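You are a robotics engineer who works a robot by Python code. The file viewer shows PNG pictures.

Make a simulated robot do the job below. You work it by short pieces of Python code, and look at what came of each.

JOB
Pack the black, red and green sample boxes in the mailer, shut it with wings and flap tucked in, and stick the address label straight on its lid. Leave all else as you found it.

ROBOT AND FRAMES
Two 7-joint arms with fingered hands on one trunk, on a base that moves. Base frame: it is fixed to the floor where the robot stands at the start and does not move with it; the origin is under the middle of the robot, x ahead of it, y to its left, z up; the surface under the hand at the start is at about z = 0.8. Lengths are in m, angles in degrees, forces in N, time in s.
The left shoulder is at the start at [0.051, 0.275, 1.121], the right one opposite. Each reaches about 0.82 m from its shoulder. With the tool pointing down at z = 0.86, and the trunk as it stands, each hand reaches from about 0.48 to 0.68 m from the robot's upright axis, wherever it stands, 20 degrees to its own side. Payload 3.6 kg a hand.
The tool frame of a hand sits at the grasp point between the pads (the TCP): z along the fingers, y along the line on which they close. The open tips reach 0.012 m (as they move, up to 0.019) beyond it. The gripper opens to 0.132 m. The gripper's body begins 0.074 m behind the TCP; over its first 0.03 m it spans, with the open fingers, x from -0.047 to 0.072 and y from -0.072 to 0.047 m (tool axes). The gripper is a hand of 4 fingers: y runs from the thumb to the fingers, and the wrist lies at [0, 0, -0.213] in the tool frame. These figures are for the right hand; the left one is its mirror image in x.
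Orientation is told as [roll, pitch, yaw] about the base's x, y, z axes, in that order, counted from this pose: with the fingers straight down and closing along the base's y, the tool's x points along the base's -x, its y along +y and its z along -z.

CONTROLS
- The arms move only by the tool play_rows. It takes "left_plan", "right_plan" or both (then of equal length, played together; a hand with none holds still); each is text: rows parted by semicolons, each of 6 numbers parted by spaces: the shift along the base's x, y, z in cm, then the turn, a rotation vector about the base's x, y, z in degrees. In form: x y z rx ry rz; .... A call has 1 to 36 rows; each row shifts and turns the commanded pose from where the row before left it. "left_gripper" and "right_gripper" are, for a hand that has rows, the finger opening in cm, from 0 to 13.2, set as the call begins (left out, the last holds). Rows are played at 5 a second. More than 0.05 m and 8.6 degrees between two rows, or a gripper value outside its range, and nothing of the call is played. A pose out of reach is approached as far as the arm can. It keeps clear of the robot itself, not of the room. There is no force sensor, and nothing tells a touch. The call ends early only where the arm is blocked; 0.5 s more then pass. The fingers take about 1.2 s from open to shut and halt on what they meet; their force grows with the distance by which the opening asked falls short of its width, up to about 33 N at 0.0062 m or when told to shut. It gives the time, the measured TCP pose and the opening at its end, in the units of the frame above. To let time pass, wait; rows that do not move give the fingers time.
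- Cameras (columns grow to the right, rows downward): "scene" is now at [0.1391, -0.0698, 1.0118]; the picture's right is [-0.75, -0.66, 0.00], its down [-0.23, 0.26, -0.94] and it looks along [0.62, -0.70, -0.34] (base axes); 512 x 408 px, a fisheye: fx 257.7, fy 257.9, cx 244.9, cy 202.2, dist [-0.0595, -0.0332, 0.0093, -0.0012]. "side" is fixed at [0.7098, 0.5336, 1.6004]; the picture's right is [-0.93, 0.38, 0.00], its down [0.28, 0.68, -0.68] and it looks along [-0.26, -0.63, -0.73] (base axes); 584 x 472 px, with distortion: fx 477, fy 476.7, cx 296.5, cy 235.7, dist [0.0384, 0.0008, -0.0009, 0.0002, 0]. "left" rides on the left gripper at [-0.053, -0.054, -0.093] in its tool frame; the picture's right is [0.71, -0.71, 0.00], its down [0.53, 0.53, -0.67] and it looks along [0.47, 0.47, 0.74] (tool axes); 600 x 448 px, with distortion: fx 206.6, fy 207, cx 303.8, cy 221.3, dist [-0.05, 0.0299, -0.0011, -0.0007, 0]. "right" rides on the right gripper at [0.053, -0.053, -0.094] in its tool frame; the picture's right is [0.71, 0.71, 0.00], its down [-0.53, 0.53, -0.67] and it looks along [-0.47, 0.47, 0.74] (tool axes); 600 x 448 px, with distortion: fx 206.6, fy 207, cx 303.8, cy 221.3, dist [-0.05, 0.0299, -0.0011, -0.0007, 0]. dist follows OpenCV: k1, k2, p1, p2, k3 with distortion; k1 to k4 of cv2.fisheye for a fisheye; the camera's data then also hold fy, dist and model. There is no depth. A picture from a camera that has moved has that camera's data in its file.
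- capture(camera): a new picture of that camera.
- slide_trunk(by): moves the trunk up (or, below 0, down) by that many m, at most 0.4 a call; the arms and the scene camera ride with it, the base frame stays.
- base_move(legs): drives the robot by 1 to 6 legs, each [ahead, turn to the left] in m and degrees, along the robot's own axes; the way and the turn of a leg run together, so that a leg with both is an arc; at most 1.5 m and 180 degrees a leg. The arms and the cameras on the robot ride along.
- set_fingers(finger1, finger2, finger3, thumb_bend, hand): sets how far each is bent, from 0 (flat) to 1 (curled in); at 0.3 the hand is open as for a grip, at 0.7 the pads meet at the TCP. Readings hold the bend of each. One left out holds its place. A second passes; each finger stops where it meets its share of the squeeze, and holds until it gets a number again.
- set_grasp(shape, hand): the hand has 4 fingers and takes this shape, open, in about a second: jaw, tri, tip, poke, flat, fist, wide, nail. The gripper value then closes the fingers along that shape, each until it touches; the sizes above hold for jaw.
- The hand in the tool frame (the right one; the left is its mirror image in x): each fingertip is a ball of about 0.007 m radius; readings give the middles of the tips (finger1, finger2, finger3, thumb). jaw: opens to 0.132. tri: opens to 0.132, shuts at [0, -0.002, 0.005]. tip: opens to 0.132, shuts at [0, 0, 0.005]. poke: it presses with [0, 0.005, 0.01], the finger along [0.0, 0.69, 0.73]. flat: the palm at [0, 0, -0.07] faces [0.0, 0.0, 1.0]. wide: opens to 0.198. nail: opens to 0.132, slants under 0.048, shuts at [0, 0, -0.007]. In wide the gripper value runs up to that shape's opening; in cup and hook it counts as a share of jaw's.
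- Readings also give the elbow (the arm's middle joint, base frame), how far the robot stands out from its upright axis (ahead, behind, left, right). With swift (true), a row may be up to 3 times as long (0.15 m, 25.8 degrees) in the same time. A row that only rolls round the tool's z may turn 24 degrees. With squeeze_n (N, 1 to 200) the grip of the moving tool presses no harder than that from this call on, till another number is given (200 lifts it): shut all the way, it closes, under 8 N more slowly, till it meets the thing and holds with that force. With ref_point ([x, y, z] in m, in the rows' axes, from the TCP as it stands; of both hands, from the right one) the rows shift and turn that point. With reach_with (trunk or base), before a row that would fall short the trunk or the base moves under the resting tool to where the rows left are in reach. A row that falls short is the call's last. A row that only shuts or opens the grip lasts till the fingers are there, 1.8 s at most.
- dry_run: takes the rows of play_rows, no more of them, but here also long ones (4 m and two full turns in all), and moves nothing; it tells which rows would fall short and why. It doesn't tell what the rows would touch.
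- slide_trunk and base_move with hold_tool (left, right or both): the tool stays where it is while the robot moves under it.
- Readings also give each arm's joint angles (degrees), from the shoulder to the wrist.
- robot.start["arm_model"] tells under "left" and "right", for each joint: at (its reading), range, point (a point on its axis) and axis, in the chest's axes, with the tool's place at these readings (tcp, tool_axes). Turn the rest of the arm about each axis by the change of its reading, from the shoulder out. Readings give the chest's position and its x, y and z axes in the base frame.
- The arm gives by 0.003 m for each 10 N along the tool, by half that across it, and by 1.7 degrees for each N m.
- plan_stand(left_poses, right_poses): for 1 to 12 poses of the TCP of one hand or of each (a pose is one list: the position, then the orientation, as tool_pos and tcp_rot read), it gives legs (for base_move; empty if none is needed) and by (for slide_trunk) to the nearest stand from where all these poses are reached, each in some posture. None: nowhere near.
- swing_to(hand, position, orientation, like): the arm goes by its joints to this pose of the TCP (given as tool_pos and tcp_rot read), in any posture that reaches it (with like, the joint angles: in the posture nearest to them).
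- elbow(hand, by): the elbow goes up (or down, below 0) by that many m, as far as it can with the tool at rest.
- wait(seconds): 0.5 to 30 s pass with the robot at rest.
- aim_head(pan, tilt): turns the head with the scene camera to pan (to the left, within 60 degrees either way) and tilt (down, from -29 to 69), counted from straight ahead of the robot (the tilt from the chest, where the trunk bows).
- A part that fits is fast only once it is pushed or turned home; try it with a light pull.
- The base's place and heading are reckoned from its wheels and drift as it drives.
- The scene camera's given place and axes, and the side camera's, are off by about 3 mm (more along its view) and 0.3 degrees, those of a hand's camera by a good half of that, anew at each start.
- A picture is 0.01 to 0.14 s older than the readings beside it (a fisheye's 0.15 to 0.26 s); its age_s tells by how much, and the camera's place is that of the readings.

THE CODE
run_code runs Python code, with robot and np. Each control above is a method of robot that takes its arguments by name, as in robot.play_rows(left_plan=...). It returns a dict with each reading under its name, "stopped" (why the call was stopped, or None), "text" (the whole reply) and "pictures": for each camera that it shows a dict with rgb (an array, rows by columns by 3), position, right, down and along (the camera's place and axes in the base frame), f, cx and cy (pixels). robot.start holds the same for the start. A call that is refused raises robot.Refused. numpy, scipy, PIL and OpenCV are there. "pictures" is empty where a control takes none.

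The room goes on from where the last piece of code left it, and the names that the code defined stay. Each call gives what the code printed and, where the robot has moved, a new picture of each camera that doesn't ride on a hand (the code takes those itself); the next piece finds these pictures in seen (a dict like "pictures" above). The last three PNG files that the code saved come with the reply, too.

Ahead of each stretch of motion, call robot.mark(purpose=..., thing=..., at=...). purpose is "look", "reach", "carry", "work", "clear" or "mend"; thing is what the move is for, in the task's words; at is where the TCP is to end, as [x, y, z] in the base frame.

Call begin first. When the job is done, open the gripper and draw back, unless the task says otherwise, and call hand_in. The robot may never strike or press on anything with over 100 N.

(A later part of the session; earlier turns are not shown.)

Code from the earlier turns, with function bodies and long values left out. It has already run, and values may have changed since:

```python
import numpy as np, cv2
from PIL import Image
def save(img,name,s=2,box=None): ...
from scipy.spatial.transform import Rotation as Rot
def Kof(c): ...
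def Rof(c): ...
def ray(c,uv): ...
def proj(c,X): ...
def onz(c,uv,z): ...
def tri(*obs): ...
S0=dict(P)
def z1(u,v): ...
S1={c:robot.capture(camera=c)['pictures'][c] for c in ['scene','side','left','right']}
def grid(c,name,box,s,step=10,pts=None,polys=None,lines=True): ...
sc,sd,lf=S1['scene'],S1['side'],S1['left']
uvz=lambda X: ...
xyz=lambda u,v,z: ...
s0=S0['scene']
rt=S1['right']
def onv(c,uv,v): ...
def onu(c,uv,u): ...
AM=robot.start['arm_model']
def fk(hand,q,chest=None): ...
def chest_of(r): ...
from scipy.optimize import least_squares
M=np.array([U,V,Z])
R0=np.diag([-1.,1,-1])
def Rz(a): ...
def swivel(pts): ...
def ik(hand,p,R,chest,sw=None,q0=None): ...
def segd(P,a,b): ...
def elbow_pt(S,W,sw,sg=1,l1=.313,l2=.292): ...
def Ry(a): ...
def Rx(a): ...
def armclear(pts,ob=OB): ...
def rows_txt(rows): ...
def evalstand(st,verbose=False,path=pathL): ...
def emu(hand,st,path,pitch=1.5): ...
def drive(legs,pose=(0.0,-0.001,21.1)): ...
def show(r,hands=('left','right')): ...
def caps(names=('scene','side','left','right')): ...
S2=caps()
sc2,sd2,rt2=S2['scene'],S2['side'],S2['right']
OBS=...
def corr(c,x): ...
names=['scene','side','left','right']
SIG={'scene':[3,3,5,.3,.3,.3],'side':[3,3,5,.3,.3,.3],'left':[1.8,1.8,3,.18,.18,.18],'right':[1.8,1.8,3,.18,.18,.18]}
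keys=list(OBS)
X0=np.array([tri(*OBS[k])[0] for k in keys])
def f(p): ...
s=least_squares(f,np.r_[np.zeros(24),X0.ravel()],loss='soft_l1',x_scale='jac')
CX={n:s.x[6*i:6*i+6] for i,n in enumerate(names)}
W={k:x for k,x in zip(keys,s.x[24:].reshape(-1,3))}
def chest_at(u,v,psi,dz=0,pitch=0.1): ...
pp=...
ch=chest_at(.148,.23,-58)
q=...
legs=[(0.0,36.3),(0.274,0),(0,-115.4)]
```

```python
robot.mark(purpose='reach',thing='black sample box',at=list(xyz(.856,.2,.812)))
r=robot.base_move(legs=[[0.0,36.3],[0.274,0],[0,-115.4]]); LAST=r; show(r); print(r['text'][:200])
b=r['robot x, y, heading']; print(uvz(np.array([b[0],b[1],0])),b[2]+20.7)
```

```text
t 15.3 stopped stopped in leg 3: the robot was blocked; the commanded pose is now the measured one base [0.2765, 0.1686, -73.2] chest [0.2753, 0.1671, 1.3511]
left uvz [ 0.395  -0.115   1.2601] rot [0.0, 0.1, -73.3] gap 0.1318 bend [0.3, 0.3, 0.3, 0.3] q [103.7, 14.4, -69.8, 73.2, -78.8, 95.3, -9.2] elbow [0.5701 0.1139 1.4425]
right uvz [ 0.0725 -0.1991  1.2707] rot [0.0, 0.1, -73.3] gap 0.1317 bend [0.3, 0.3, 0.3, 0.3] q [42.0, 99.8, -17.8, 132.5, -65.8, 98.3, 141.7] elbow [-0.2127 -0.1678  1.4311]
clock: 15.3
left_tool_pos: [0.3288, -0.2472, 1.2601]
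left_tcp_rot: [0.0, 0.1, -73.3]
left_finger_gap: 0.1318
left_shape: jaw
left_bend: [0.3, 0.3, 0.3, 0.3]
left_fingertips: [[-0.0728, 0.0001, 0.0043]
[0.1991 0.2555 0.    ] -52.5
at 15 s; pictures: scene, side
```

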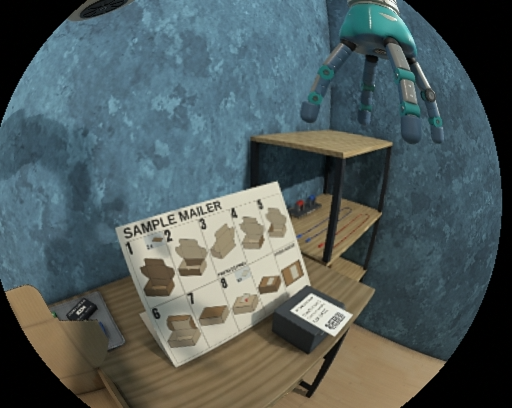

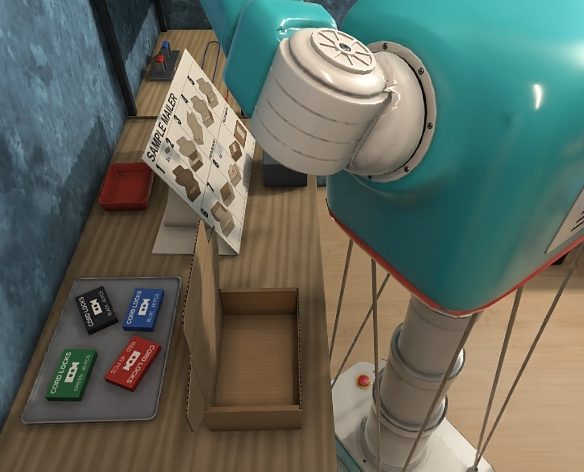

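```python
print(r['text'][-900:])
def caps(names=('scene','side','left','right')):
    o={}
    for c in names:
        o[c]=robot.capture(camera=c)['pictures'][c]; o[c]['name']=c
    return o
S3=caps()
CC=lambda c: corr(c,CX[c['name']])
d=np.abs(S3['side']['rgb'].astype(int)-S2['side']['rgb'].astype(int)).max(2)
save(np.clip(d*3,0,255),'a.png',1.8)
grid(CC(S3['scene']),'b.png',(0,160,400,408),3.2,step=20,pts=[W[k] for k in W])
grid(CC(S3['left']),'c.png',(0,0,600,448),2.2,step=20,pts=[W[k] for k in W],lines=False)
```

```text
, 0.0045], [0.0002, -0.0726, 0.0051]]
left_joint angles: [103.7, 14.4, -69.8, 73.2, -78.8, 95.3, -9.2]
left_elbow: [0.5735, -0.095, 1.4425]
right_tool_pos: [-0.0026, -0.2119, 1.2707]
right_tcp_rot: [0.0, 0.1, -73.3]
right_finger_gap: 0.1317
right_shape: jaw
right_bend: [0.3, 0.3, 0.3, 0.3]
right_fingertips: [[0.0722, -0.0006, 0.0049], [0.0002, 0.0726, 0.0053], [-0.0717, 0.0001, 0.0052], [-0.0003, -0.0727, 0.005]]
right_joint angles: [42.0, 99.8, -17.8, 132.5, -65.8, 98.3, 141.7]
right_elbow: [-0.2583, -0.0818, 1.4311]
trunk travel left (down, up): [-0.628, 0.048]
robot x, y, heading: [0.2765, 0.1686, -73.2]
stands out: [0.495, 0.26, 0.348, 0.652]
chest position: [0.2753, 0.1671, 1.3511]
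chest axes: [[0.2871, -0.9579, -0.0016], [0.9579, 0.2871, -0.0002], [0.0007, -0.0015, 1.0]]
head pan, tilt: [12.0, 22.0]
stopped in leg 3: the robot was blocked; the commanded pose is now the measured one
at 15 s; pictures: a.png, b.png, c.png
```

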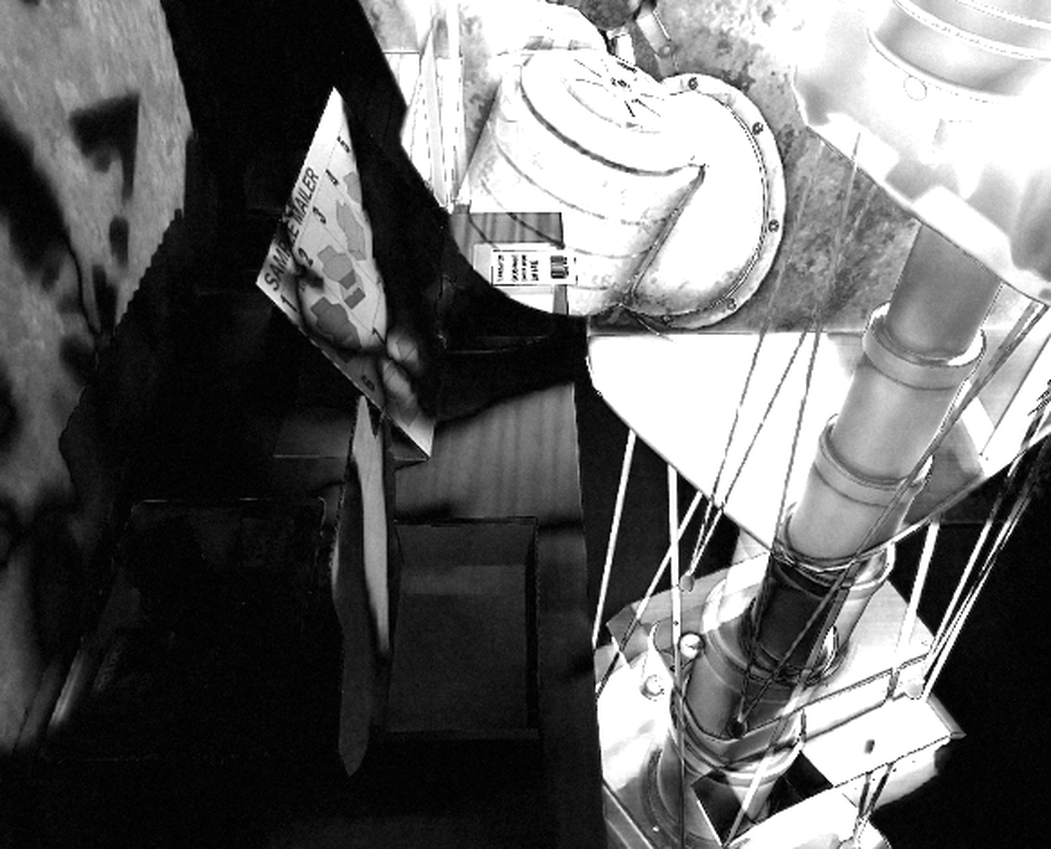

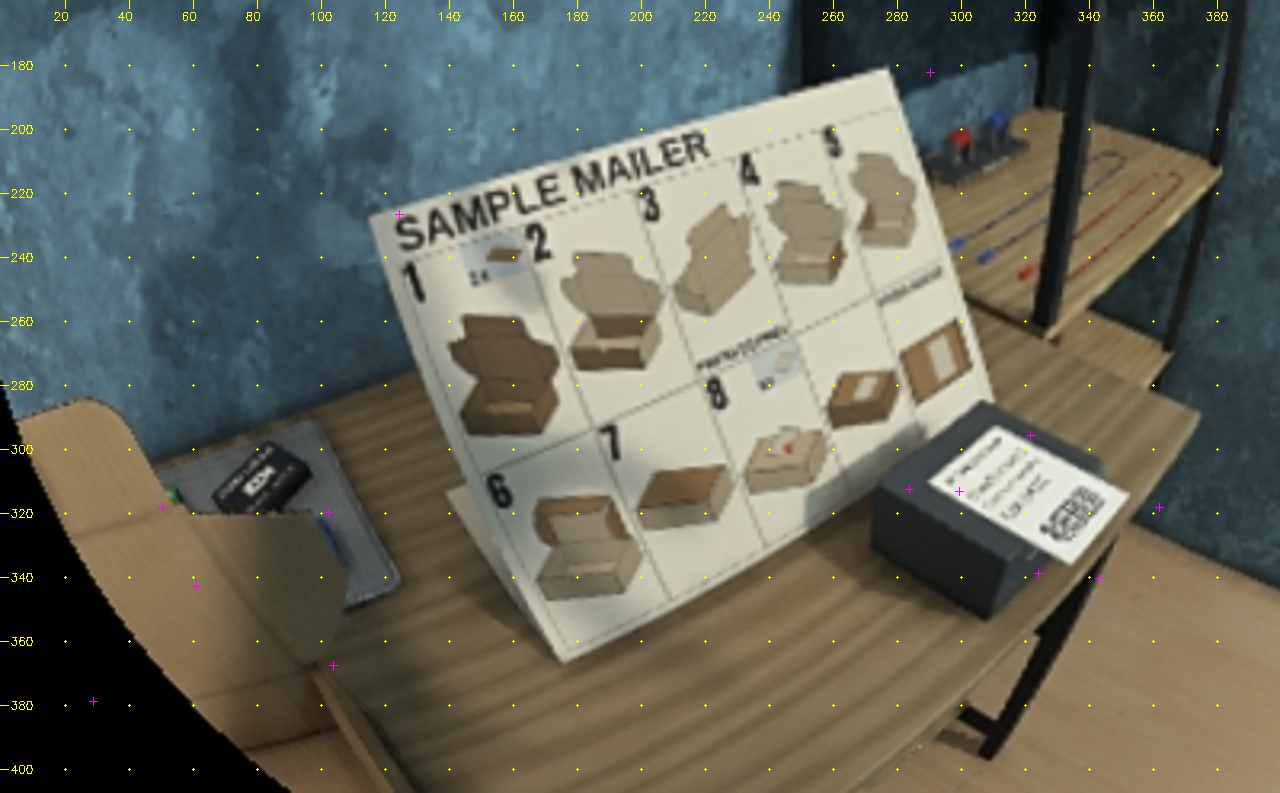

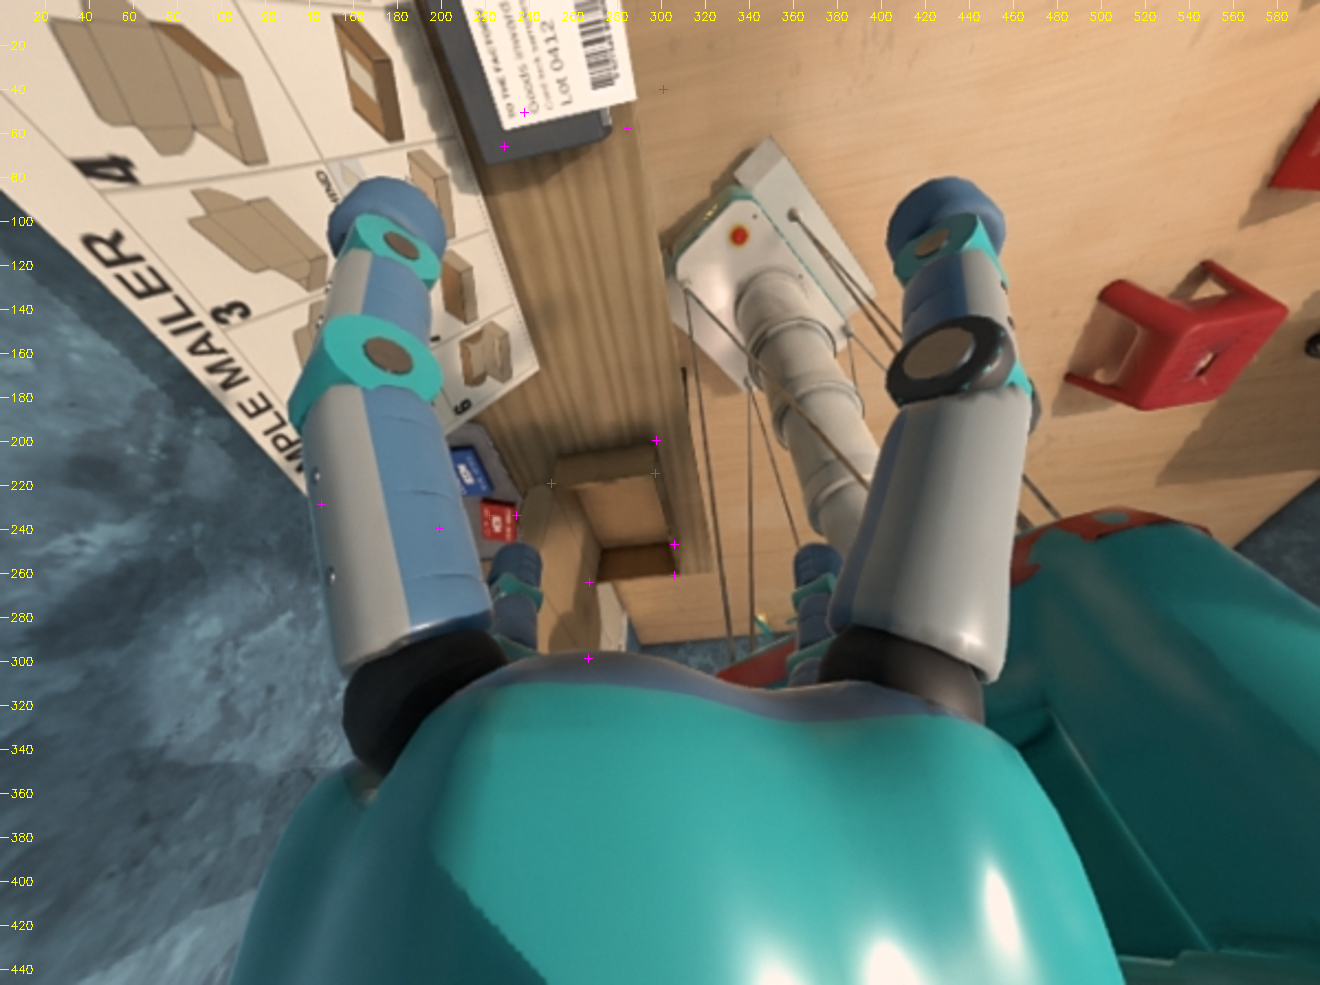

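```python
def odoT(x):  # odometry->true: rotation about robot then shift
    R=Rz(x[2]); return R,np.array([x[0],x[1],0.])
def totrue(c,x):
    if c['name']=='side': return c
    R,t=odoT(x); d=dict(c); d['position']=R@np.array(c['position'])+t
    for k in('right','down','along'): d[k]=R@np.array(c[k])
    return d
def fitodo(obs,x0=(0,0,0)):
    f=lambda x: np.concatenate([proj(totrue(CC(c),x),X)[0]-uv for c,X,uv in obs])
    s=least_squares(f,x0,loss='soft_l1',x_scale=[.01,.01,1]); return s.x,s.fun.reshape(-1,2)
c1,c2=S3['scene'],S3['left']
obs=[(c1,W['cardTL'],(114.7,227.5)),(c1,W['cardTR'],(277.3,180.5)),(c1,W['L_backleft'],(289.3,310)),(c1,W['L_backright'],(311,292.3)),(c1,W['L_frontright'],(352.7,314)),(c1,W['L_frontleft'],(334.3,335.7)),(c1,W['D_BL'],(272,312)),(c1,W['RW'],(97,321)),
(c2,W['L_backleft'],(229,58.3)),(c2,W['L_frontleft'],(289,45.3)),(c2,W['D_BL'],(220,74)),(c2,W['FLt'],(307,261)),(c2,W['FRb'],(297,203)),(c2,W['redC'],(226,235.5))]
ODO,res=fitodo(obs); print(ODO,res.round(1).tolist())
def o2t(p): R,t=odoT(ODO); return uvz(R@np.array(p)+t)       # odometry point -> table frame
def t2o(p): R,t=odoT(ODO); return R.T@(xyz(*p)-t)
def Rt2o(): return odoT(ODO)[0].T@M.T                        # table vectors -> odometry
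b=r['robot x, y, heading']; print('axis',o2t([b[0],b[1],0]),b[2]+20.7+ODO[2])
CT=lambda c: totrue(CC(c),ODO)
print('estop',uvz(tri((CT(S3['side']),(362.5,381)),(CT(c2),(335.5,106.3)))[0]))
grid(S3['side'],'a.png',(300,180,584,472),4,step=20,lines=False)
grid(S3['left'],'b.png',(270,40,420,300),5,step=20,lines=False)
```

```text
[-0.0053  0.02   -2.7116] [[-0.4, -0.1], [0.0, 0.1], [-0.1, 0.3], [-0.1, 0.1], [-0.4, 0.2], [-0.3, 0.6], [1.7, -2.1], [-2.0, -1.2], [-0.4, -0.0], [0.5, -1.0], [0.6, -0.1], [1.5, 0.9], [0.4, -1.9], [-1.2, 2.0]]
axis [0.1989 0.2626 0.    ] -55.211616776959076
estop [0.2595 0.0868 0.2322]
at 15 s; pictures: a.png, b.png
```

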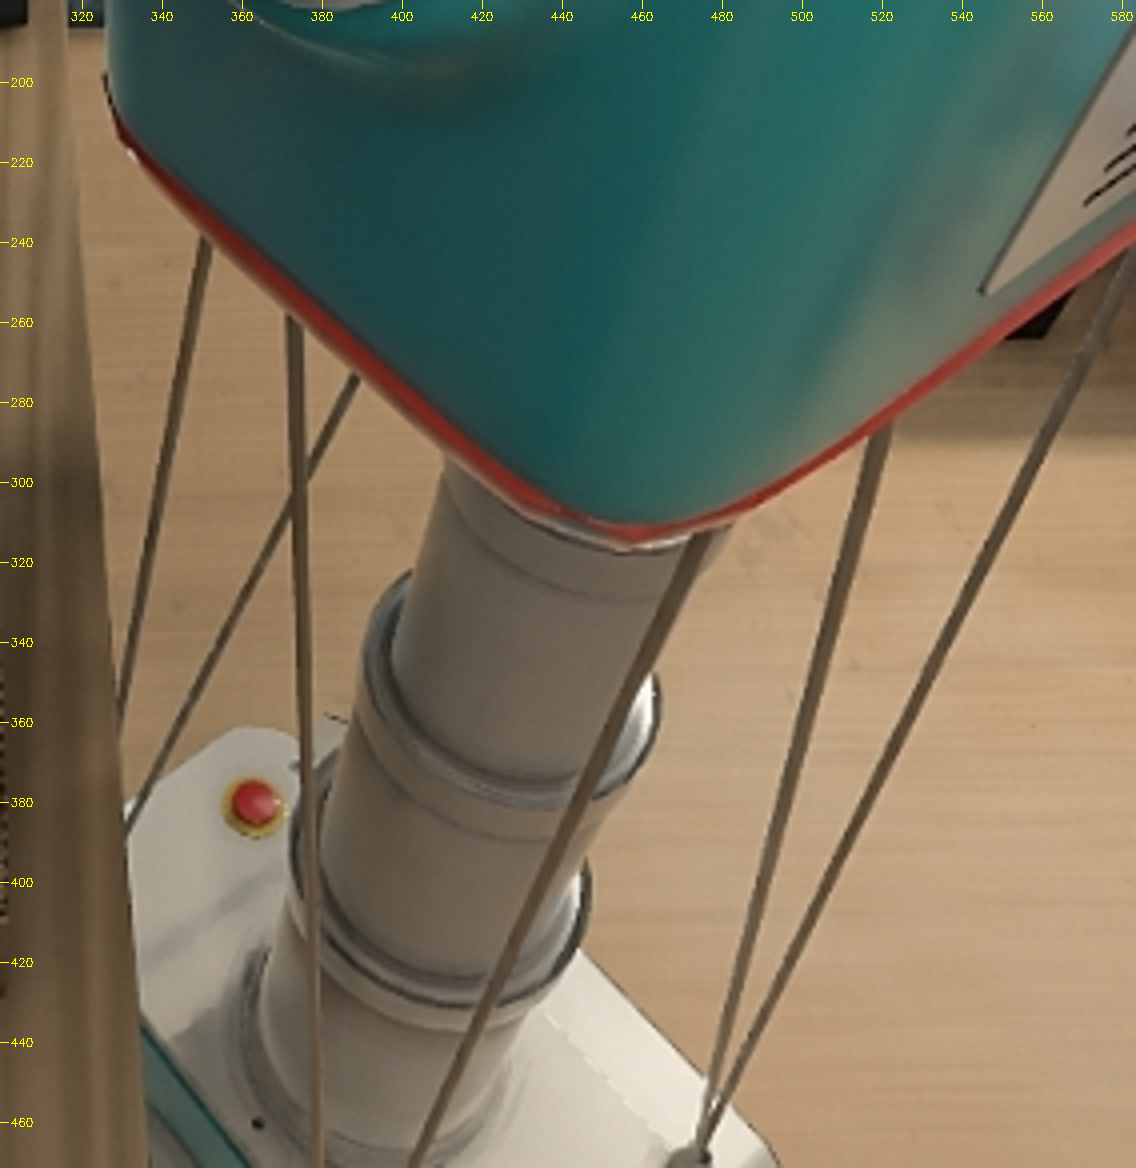

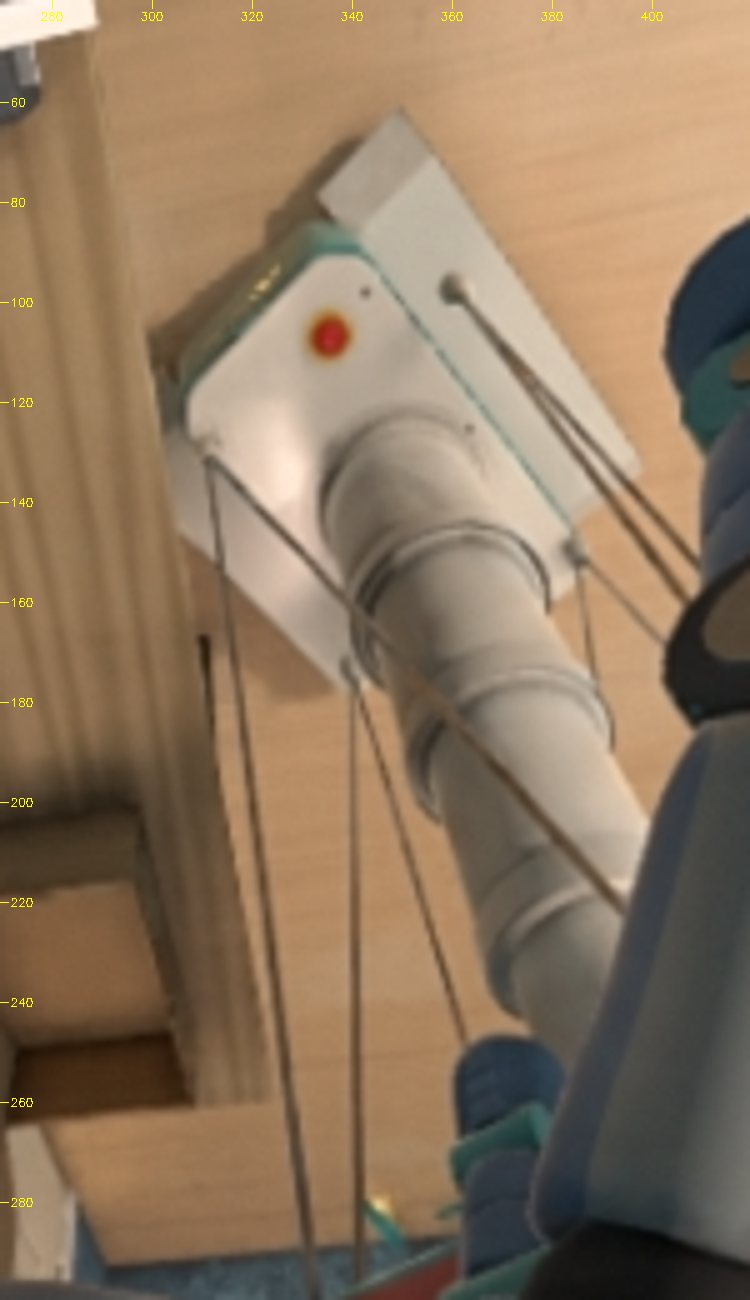

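```python
from scipy.spatial.transform import Slerp
from scipy.interpolate import PchipInterpolator
def Rmeas(r,h): return Rot.from_euler('xyz',r[h+'_tcp_rot'],degrees=True).as_matrix()@R0
CMD={}
def sync(r,hands=('left','right')):
    for h in hands: CMD[h]=(np.array(r[h+'_tool_pos'],float),Rmeas(r,h))
sync(LAST)
def cur(h): p,R=CMD[h]; return o2t(p),Rt2o().T@R
def meas(h,r=None): r=r or LAST; return o2t(r[h+'_tool_pos']),Rt2o().T@Rmeas(r,h)
def chest_t(r=None):
    cp,cR=chest_of(r or LAST); return o2t(cp),Rt2o().T@cR
def to_rows(h,poses):
    p0,R_=CMD[h]; rows=[]
    for p,R in poses:
        po=t2o(p); Ro=Rt2o()@R
        rows.append([*(po-p0)*100,*Rot.from_matrix(Ro@R_.T).as_rotvec(degrees=True)]); p0,R_=po,Ro
    return np.array(rows)
def dry(**kw):
    return robot.dry_run(**{h+'_plan':rows_txt(to_rows(h,p)) for h,p in kw.items()})['text'].split('\n')[0]
def show(r,hands=('left','right')):
    print('t',r['clock'],'stopped',r['stopped'],'base',r['robot x, y, heading'],'chest',r['chest position'])
    for h in hands:
        p,R=meas(h,r); print(h,'uvz',p,'err',((p-cur(h)[0])*1000).round(1),'z-axis',R[:,2].round(2),'y-axis',R[:,1].round(2),'gap',r[h+'_finger_gap'],'bend',r[h+'_bend'],'\n   q',r[h+'_joint angles'],'elbow',o2t(r[h+'_elbow']))
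print(cur('left'))
way=[[.76,.47,.90],[.68,.585,.91],[.56,.585,.91],[.53,.47,.905],[.535,.345,.90],[.535,.345,.815]]
for off in (-90,0,90,180):
    y0=-55; y1=off+30
    pp=[([.55,-.02,1.22],y0+(y1-y0)*.3),([.70,.10,1.17],y0+(y1-y0)*.65),([.83,.2,1.0],y1),([.856,.2,.812],y1)]+[(p,off) for p in way+way[-2::-1]]+[([.7615,.316,.812],off-22),([.863,.335,.812],off-3)]
    print(off,len(pp),dry(left=[(p,Rz(y)@R0) for p,y in pp]))
```

```text
(array([ 0.377 , -0.1167,  1.2601]), array([[-0.5691,  0.8223, -0.001 ],
       [ 0.8223,  0.5691,  0.0014],
       [ 0.0017, -0.    , -1.    ]]))
-90 17 left hand would fall short: row 7, 8, 13, 14 (row 7: joint 1, 5 at its end (1 is at the shoulder); short by 0.081 m and 0.0 degrees; another posture of the arm reaches the last pose; with reach_with the robot looks for a place from which the rows are in reach)
0 17 left hand would fall short: row 7, 8, 13, 14 (row 7: joint 1, 5 at its end (1 is at the shoulder); short by 0.079 m and 0.0 degrees; another posture of the arm reaches the last pose; with reach_with the robot looks for a place from which the rows are in reach)
90 17 left hand would fall short: row 7, 8, 13, 14 (row 7: joint 1, 5 at its end (1 is at the shoulder); short by 0.071 m and 0.0 degrees; another posture of the arm reaches the last pose; with reach_with the robot looks for a place from which the rows are in reach)
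180 17 every row is in reach
at 15 s; pictures: scene, side
```

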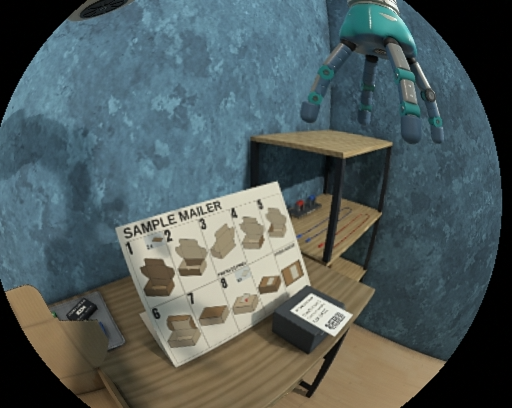

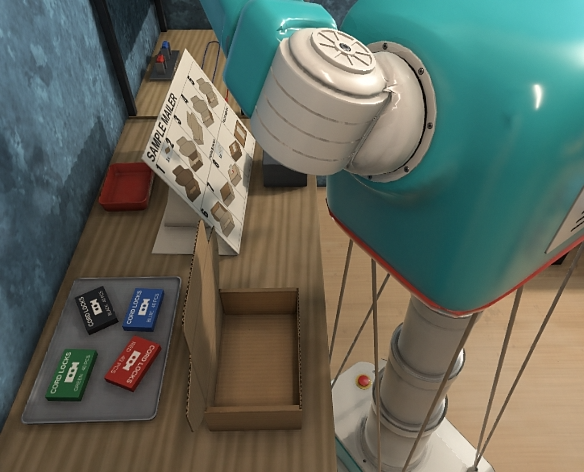

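```python
def spline(starts,ways,vmax=0.04,wmax=8.0,n=None,ease=0.25):
    """starts: {hand:(p,R)}, ways: {hand:[(p,R),...]} of equal length -> dense poses per row"""
    hs=list(ways); m=len(ways[hs[0]]); seg=np.zeros(m)
    for h in hs:
        L=[starts[h]]+list(ways[h])
        for i in range(m):
            seg[i]=max(seg[i],np.linalg.norm(np.array(L[i+1][0])-L[i][0])/vmax,np.degrees(Rot.from_matrix(L[i+1][1]@L[i][1].T).magnitude())/wmax,1e-3)
    s=np.r_[0,np.cumsum(seg)]; N=n or max(2,int(np.ceil(s[-1]*1.05+1.5)))
    while True:
        k=min(2.0,N*ease); tt=(np.arange(N)+.5); w=np.minimum(1,np.minimum(tt/k,(N-tt)/k)); ss=np.cumsum(w)/w.sum()*s[-1]; ss[-1]=s[-1]
        out={}; ok=True
        for h in hs:
            L=[starts[h]]+list(ways[h]); Pp=PchipInterpolator(s,np.array([l[0] for l in L],float))(ss)
            RR=Slerp(s,Rot.from_matrix(np.array([l[1] for l in L])))(np.clip(ss,0,s[-1])).as_matrix()
            out[h]=list(zip(Pp,RR)); Pa=np.vstack([L[0][0],Pp]); Ra=Rot.from_matrix(np.concatenate([[L[0][1]],RR]))
            if np.linalg.norm(np.diff(Pa,axis=0),axis=1).max()>min(.049,vmax*1.25) or np.degrees((Ra[1:]*Ra[:-1].inv()).magnitude()).max()>min(8.5,wmax*1.25): ok=False
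        if ok: return out
        N+=1
def play(dense,**kw):
    global LAST
    hs=list(dense); N=len(dense[hs[0]]); i=0
    while i<N:
        part={h:dense[h][i:i+36] for h in hs}
        r=robot.play_rows(**{h+'_plan':rows_txt(to_rows(h,part[h])) for h in hs},**kw); LAST=r
        kw={k:v for k,v in kw.items() if not k.endswith('gripper')}
        if r['stopped']: sync(r,hs); print('STOPPED',r['stopped']); return r
        for h in hs: CMD[h]=(t2o(part[h][-1][0]),Rt2o()@part[h][-1][1])
        i+=36
    return r
def go(vmax=0.04,wmax=8.0,n=None,opts=None,check=True,**ways):
    d=spline({h:cur(h) for h in ways},ways,vmax,wmax,n)
    if check:
        t=dry(**{h:d[h][:36] for h in d})
        if 'every row' not in t: print('DRY:',t); return None
    return play(d,**(opts or {}))
def mark(purpose,thing,p): robot.mark(purpose=purpose,thing=thing,at=[float(x) for x in t2o(p)])
D=lambda yaw: Rz(yaw)@R0
def clear_now(h='left'):
    pts=fk(h,LAST[h+'_joint angles'],chest_t())[2]; sv=swivel(pts); return round(armclear(pts),3),round(sv if h=='right' else (360-sv)%360-180)
mark('reach','black sample box',[.856,.2,.812])
r=go(wmax=8.4,left=[([.53,-.03,1.23],D(25)),([.69,.08,1.17],D(105)),([.81,.18,1.04],D(180)),([.85,.2,.93],D(210))])
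if r: show(r,['left']); print(clear_now())
S4=caps(); grid(CT(S4['left']),'a.png',(0,0,600,448),2.2,step=20,pts=[W[k] for k in W],lines=False)
```

```text
t 24.4 stopped None base [0.2767, 0.1682, -73.3] chest [0.2751, 0.1672, 1.3507]
left uvz [0.8478 0.2006 0.93  ] err [-2.2  0.6  0. ] z-axis [ 0.  0. -1.] y-axis [ 0.5  -0.87  0.  ] gap 0.1318 bend [0.3, 0.3, 0.3, 0.3] 
   q [15.4, 38.1, 1.8, 80.8, -143.0, 98.3, 172.8] elbow [0.6596 0.4215 1.1268]
(np.float64(-0.004), -49)
Traceback (most recent call last):
  File "code28", line 44, in <module>
    S4=caps(); grid(CT(S4['left']),'a.png',(0,0,600,448),2.2,step=20,pts=[W[k] for k in W],lines=False)
               ~~~~^^^^^^^^^^^^^^^^^^^^^^^^^^^^^^^^^^^^^^^^^^^^^^^^^^^^^^^^^^^^^^^^^^^^^^^^^^^^^^^^^^^^
  File "code4", line 17, in grid
    for q in proj(c,pts): cv2.drawMarker(im,f(*q),(255,0,255),cv2.MARKER_CROSS,9,1)
                          ~~~~~~~~~~~~~~^^^^^^^^^^^^^^^^^^^^^^^^^^^^^^^^^^^^^^^^^^^
cv2.error: OpenCV(4.12.0) :-1: error: (-5:Bad argument) in function 'drawMarker'
> Overload resolution failed:
>  - Can't parse 'position'. Sequence item with index 0 has a wrong type
>  - Can't parse 'position'. Sequence item with index 0 has a wrong type
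at 24 s; pictures: scene, side
```

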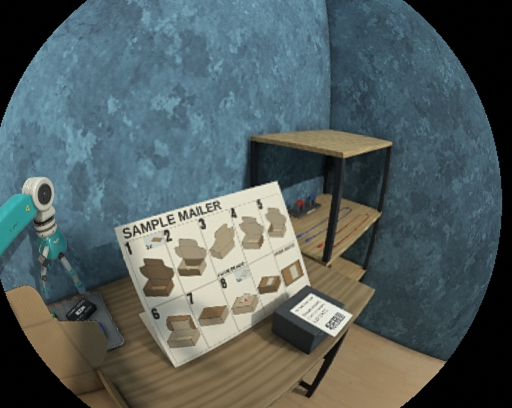

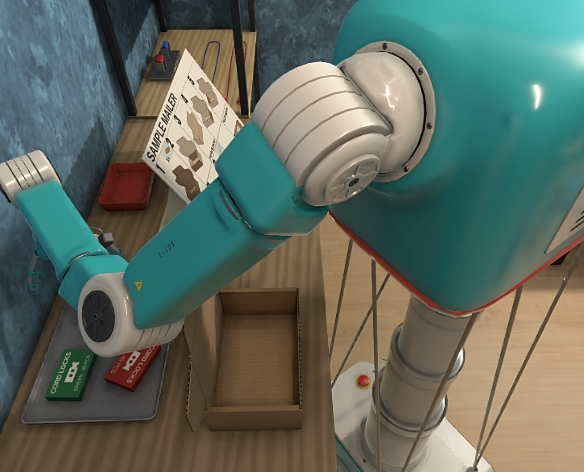

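```python
def grid(c,name,box=None,s=2,step=10,pts=None,polys=None,lines=True):
    if box is None: box=(0,0,c['rgb'].shape[1],c['rgb'].shape[0])
    im=Image.fromarray(np.asarray(c['rgb']).astype(np.uint8)).crop(box)
    im=np.array(im.resize((int(im.width*s),int(im.height*s)),Image.BICUBIC)).copy()
    f=lambda u,v:(int(np.clip(round((u-box[0]+.5)*s-.5),-9000,9000)),int(np.clip(round((v-box[1]+.5)*s-.5),-9000,9000)))
    def vis(X):
        q=(np.atleast_2d(X)-c['position'])@Rof(c).T; return (q[:,2]>0.45*np.linalg.norm(q,axis=1)) if c.get('model')!='fisheye' else (q[:,2]>0.2*np.linalg.norm(q,axis=1))
    if step:
        for u in range((box[0]//step+1)*step,box[2],step):
            x=f(u,0)[0]; cv2.line(im,(x,0),(x,8),(255,255,0),1); cv2.putText(im,str(u),(x-12,20),0,.38,(255,255,0),1)
        for v in range((box[1]//step+1)*step,box[3],step):
            y=f(0,v)[1]; cv2.line(im,(0,y),(8,y),(255,255,0),1); cv2.putText(im,str(v),(10,y+4),0,.38,(255,255,0),1)
        if lines:
          for u in range((box[0]//step+1)*step,box[2],step):
            for v in range((box[1]//step+1)*step,box[3],step): cv2.circle(im,f(u,v),1,(255,255,0),-1)
    if pts is not None:
        pts=np.array(pts); pts=pts[vis(pts)]
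        if len(pts):
            for q in proj(c,pts): cv2.drawMarker(im,f(*q),(255,0,255),cv2.MARKER_CROSS,9,1)
    if polys is not None:
        for pl in polys:
            pl=np.array(pl); dense=np.vstack([np.linspace(a,b,8) for a,b in zip(pl[:-1],pl[1:])]); ok=vis(dense); q=[f(*x) for x in proj(c,dense)]
            for i in range(len(q)-1):
                if ok[i] and ok[i+1]: cv2.line(im,q[i],q[i+1],(0,255,255),1,cv2.LINE_AA)
    Image.fromarray(im).save(name)
grid(CT(S4['left']),'a.png',s=2.2,step=20,pts=[W[k] for k in W],lines=False)
save(np.hstack([S3['scene']['rgb'][170:408,0:150],S4['scene']['rgb'][170:408,0:150]]),'b.png',4.5)
save(np.hstack([S3['side']['rgb'][210:450,150:320],S4['side']['rgb'][210:450,150:320]]),'c.png',4)
```

```text
at 24 s; pictures: a.png, b.png, c.png
```

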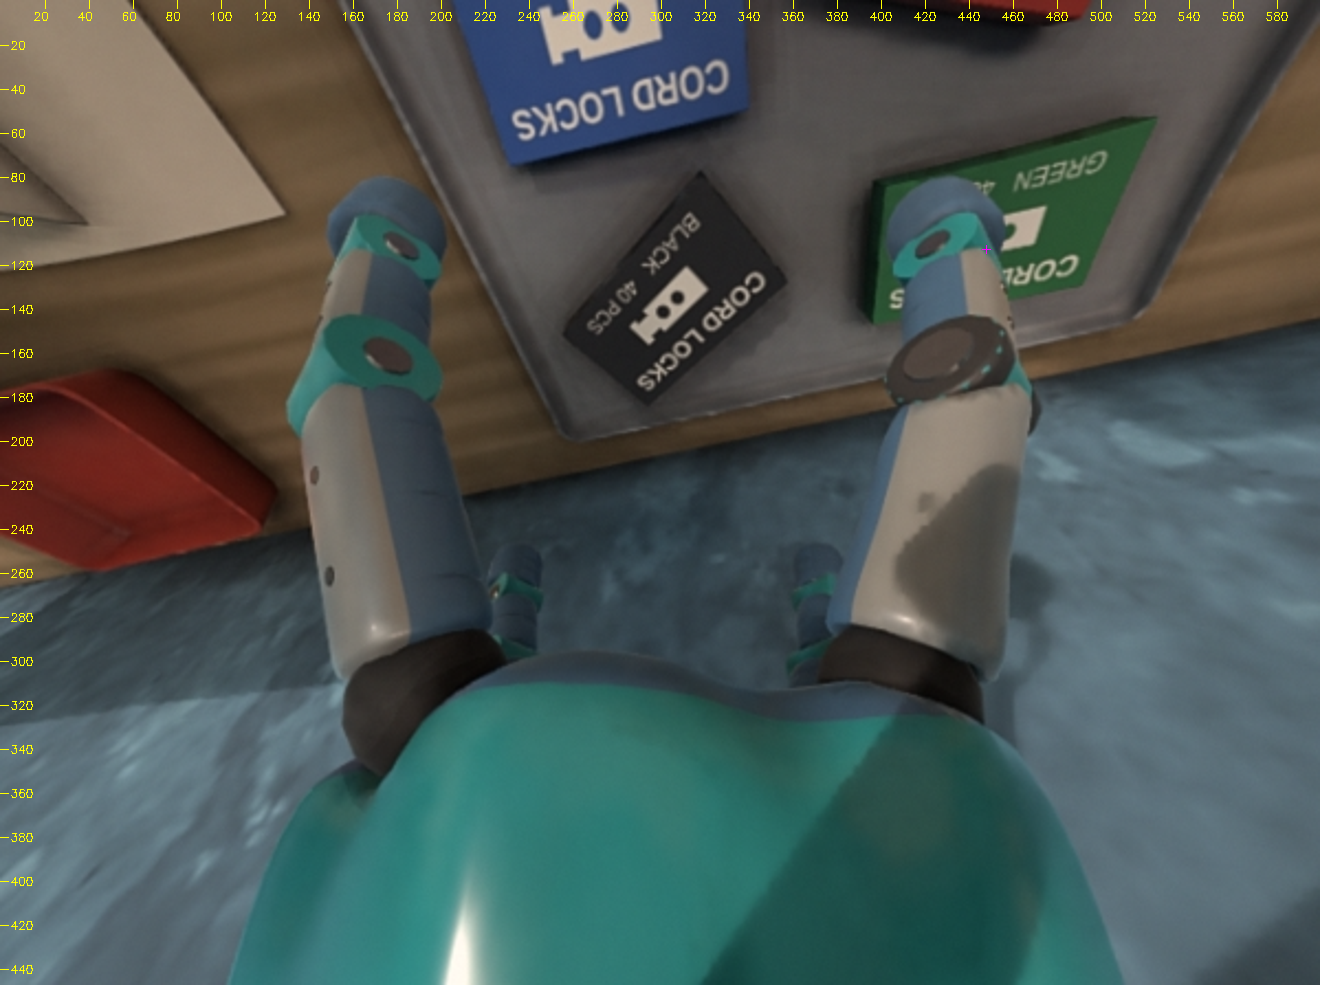

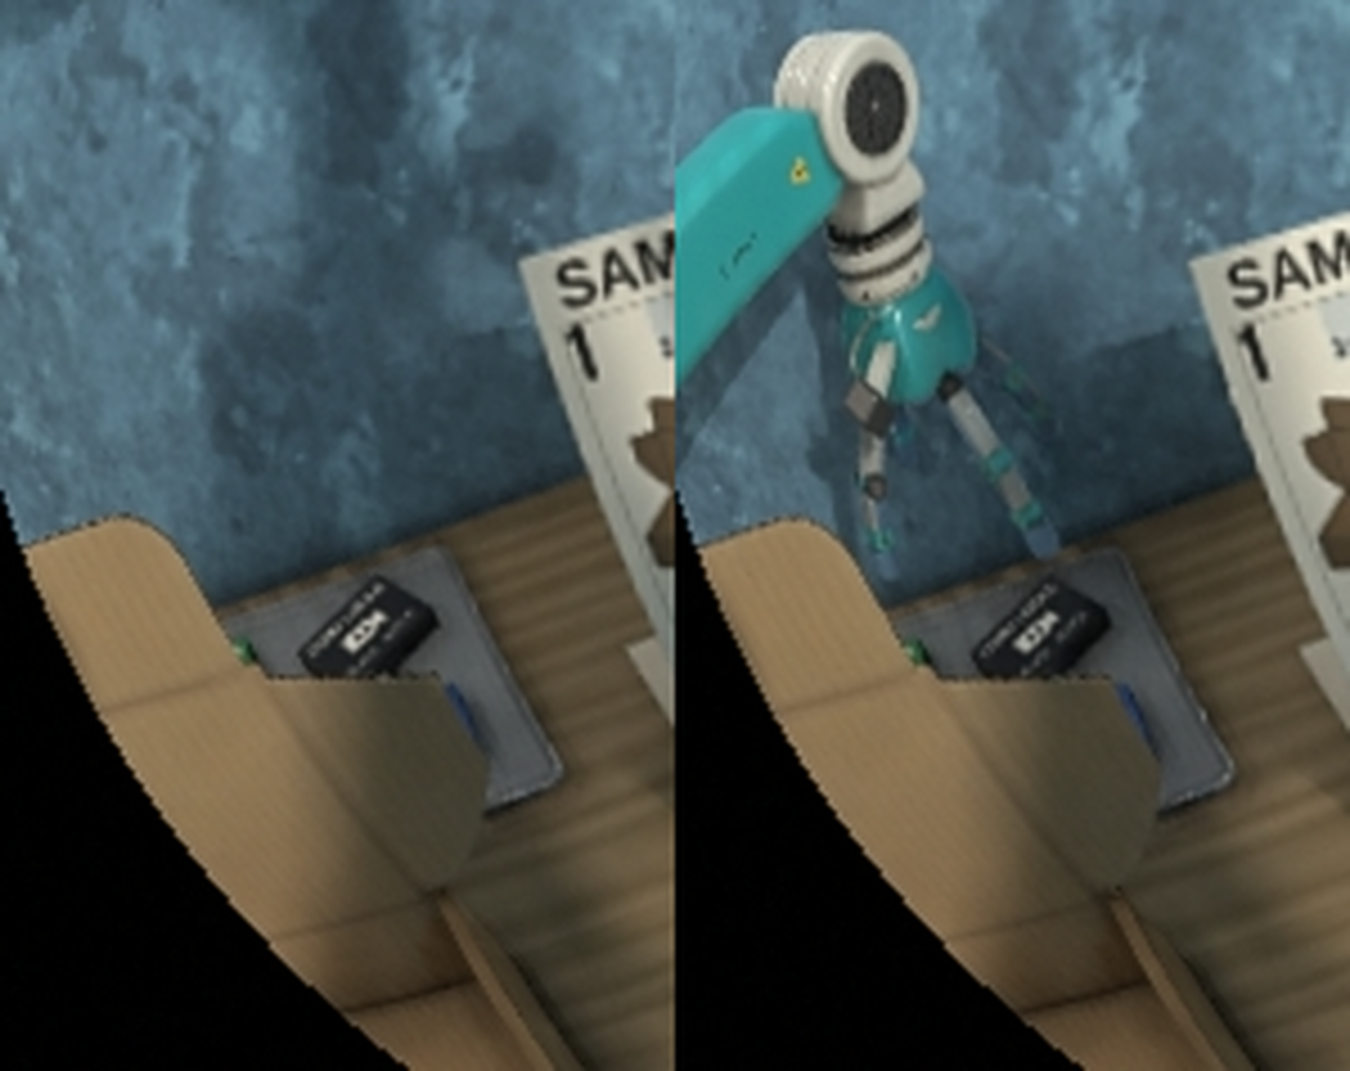

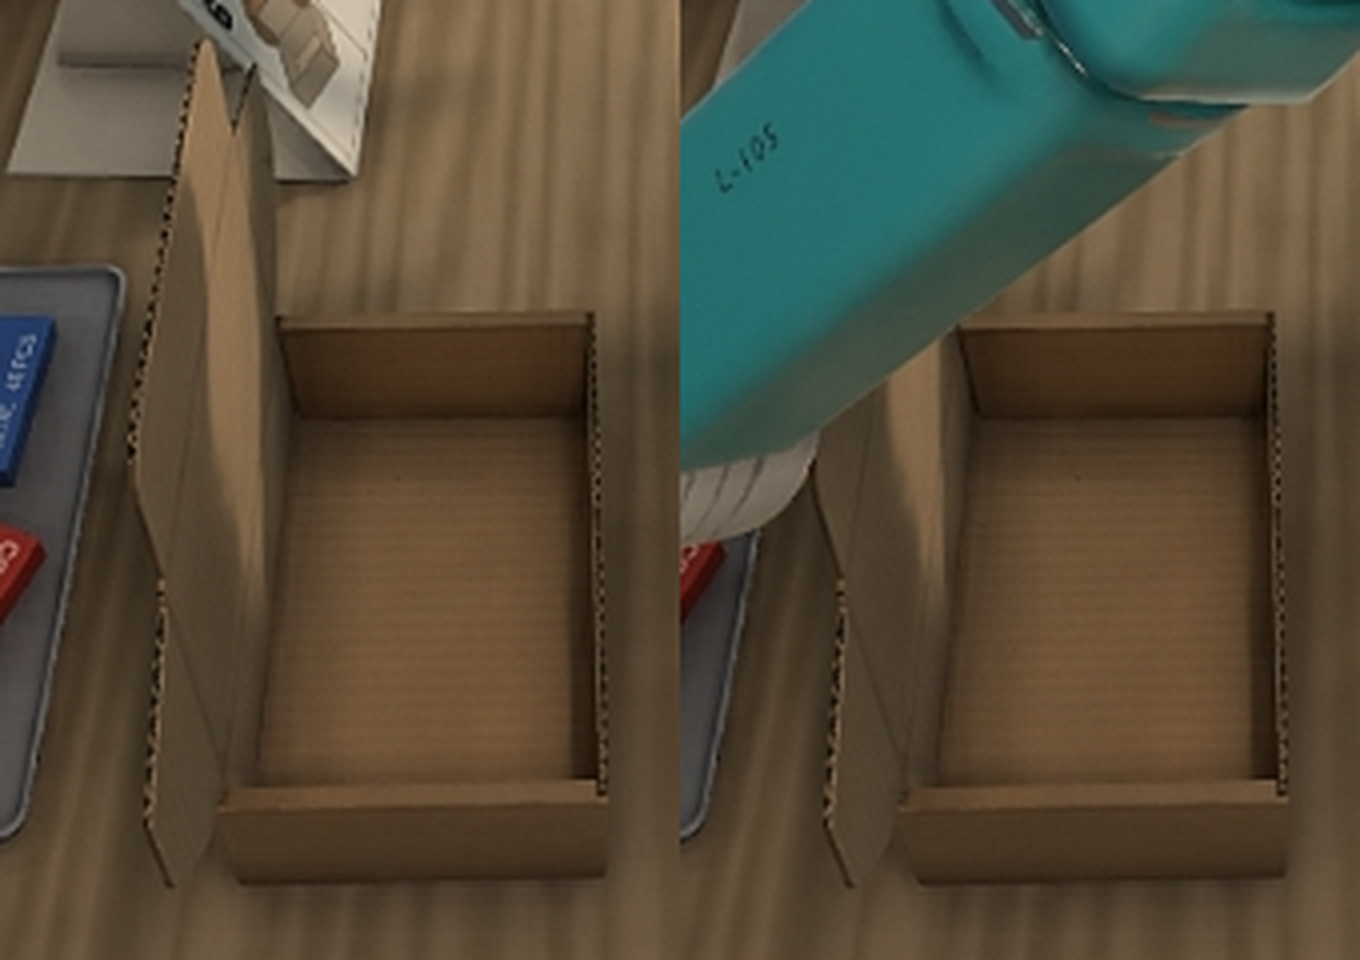

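```python
r=robot.elbow(hand='left',by=0.19); LAST=r; show(r,['left']); print(clear_now())
r=robot.set_fingers(hand='left',finger1=0.375,finger3=0.375,finger2=0.465,thumb_bend=0.465); LAST=r; print(r['left_bend'],r['left_fingertips'],r['left_finger_gap'])
S5=caps(); grid(CT(S5['left']),'a.png',(220,0,540,210),4.4,step=10)
grid(CT(S5['scene']),'b.png',(10,220,130,340),8,step=10)
```

```text
t 24.9 stopped None base [0.2767, 0.1682, -73.3] chest [0.2751, 0.1671, 1.3507]
left uvz [0.8478 0.2007 0.9299] err [-2.2  0.7 -0.1] z-axis [ 0.  0. -1.] y-axis [ 0.5  -0.87  0.  ] gap 0.1318 bend [0.3, 0.3, 0.3, 0.3] 
   q [15.4, 38.1, 1.8, 80.7, -143.0, 98.3, 172.8] elbow [0.6596 0.4215 1.1268]
(np.float64(-0.004), -49)
[0.37, 0.44, 0.37, 0.4] [[-0.061, 0.0004, 0.0054], [0.0001, 0.0494, 0.0054], [0.0613, -0.0001, 0.0054], [0.0001, -0.0468, 0.0063]] 0.0624
at 26 s; pictures: scene, side, a.png, b.png
```

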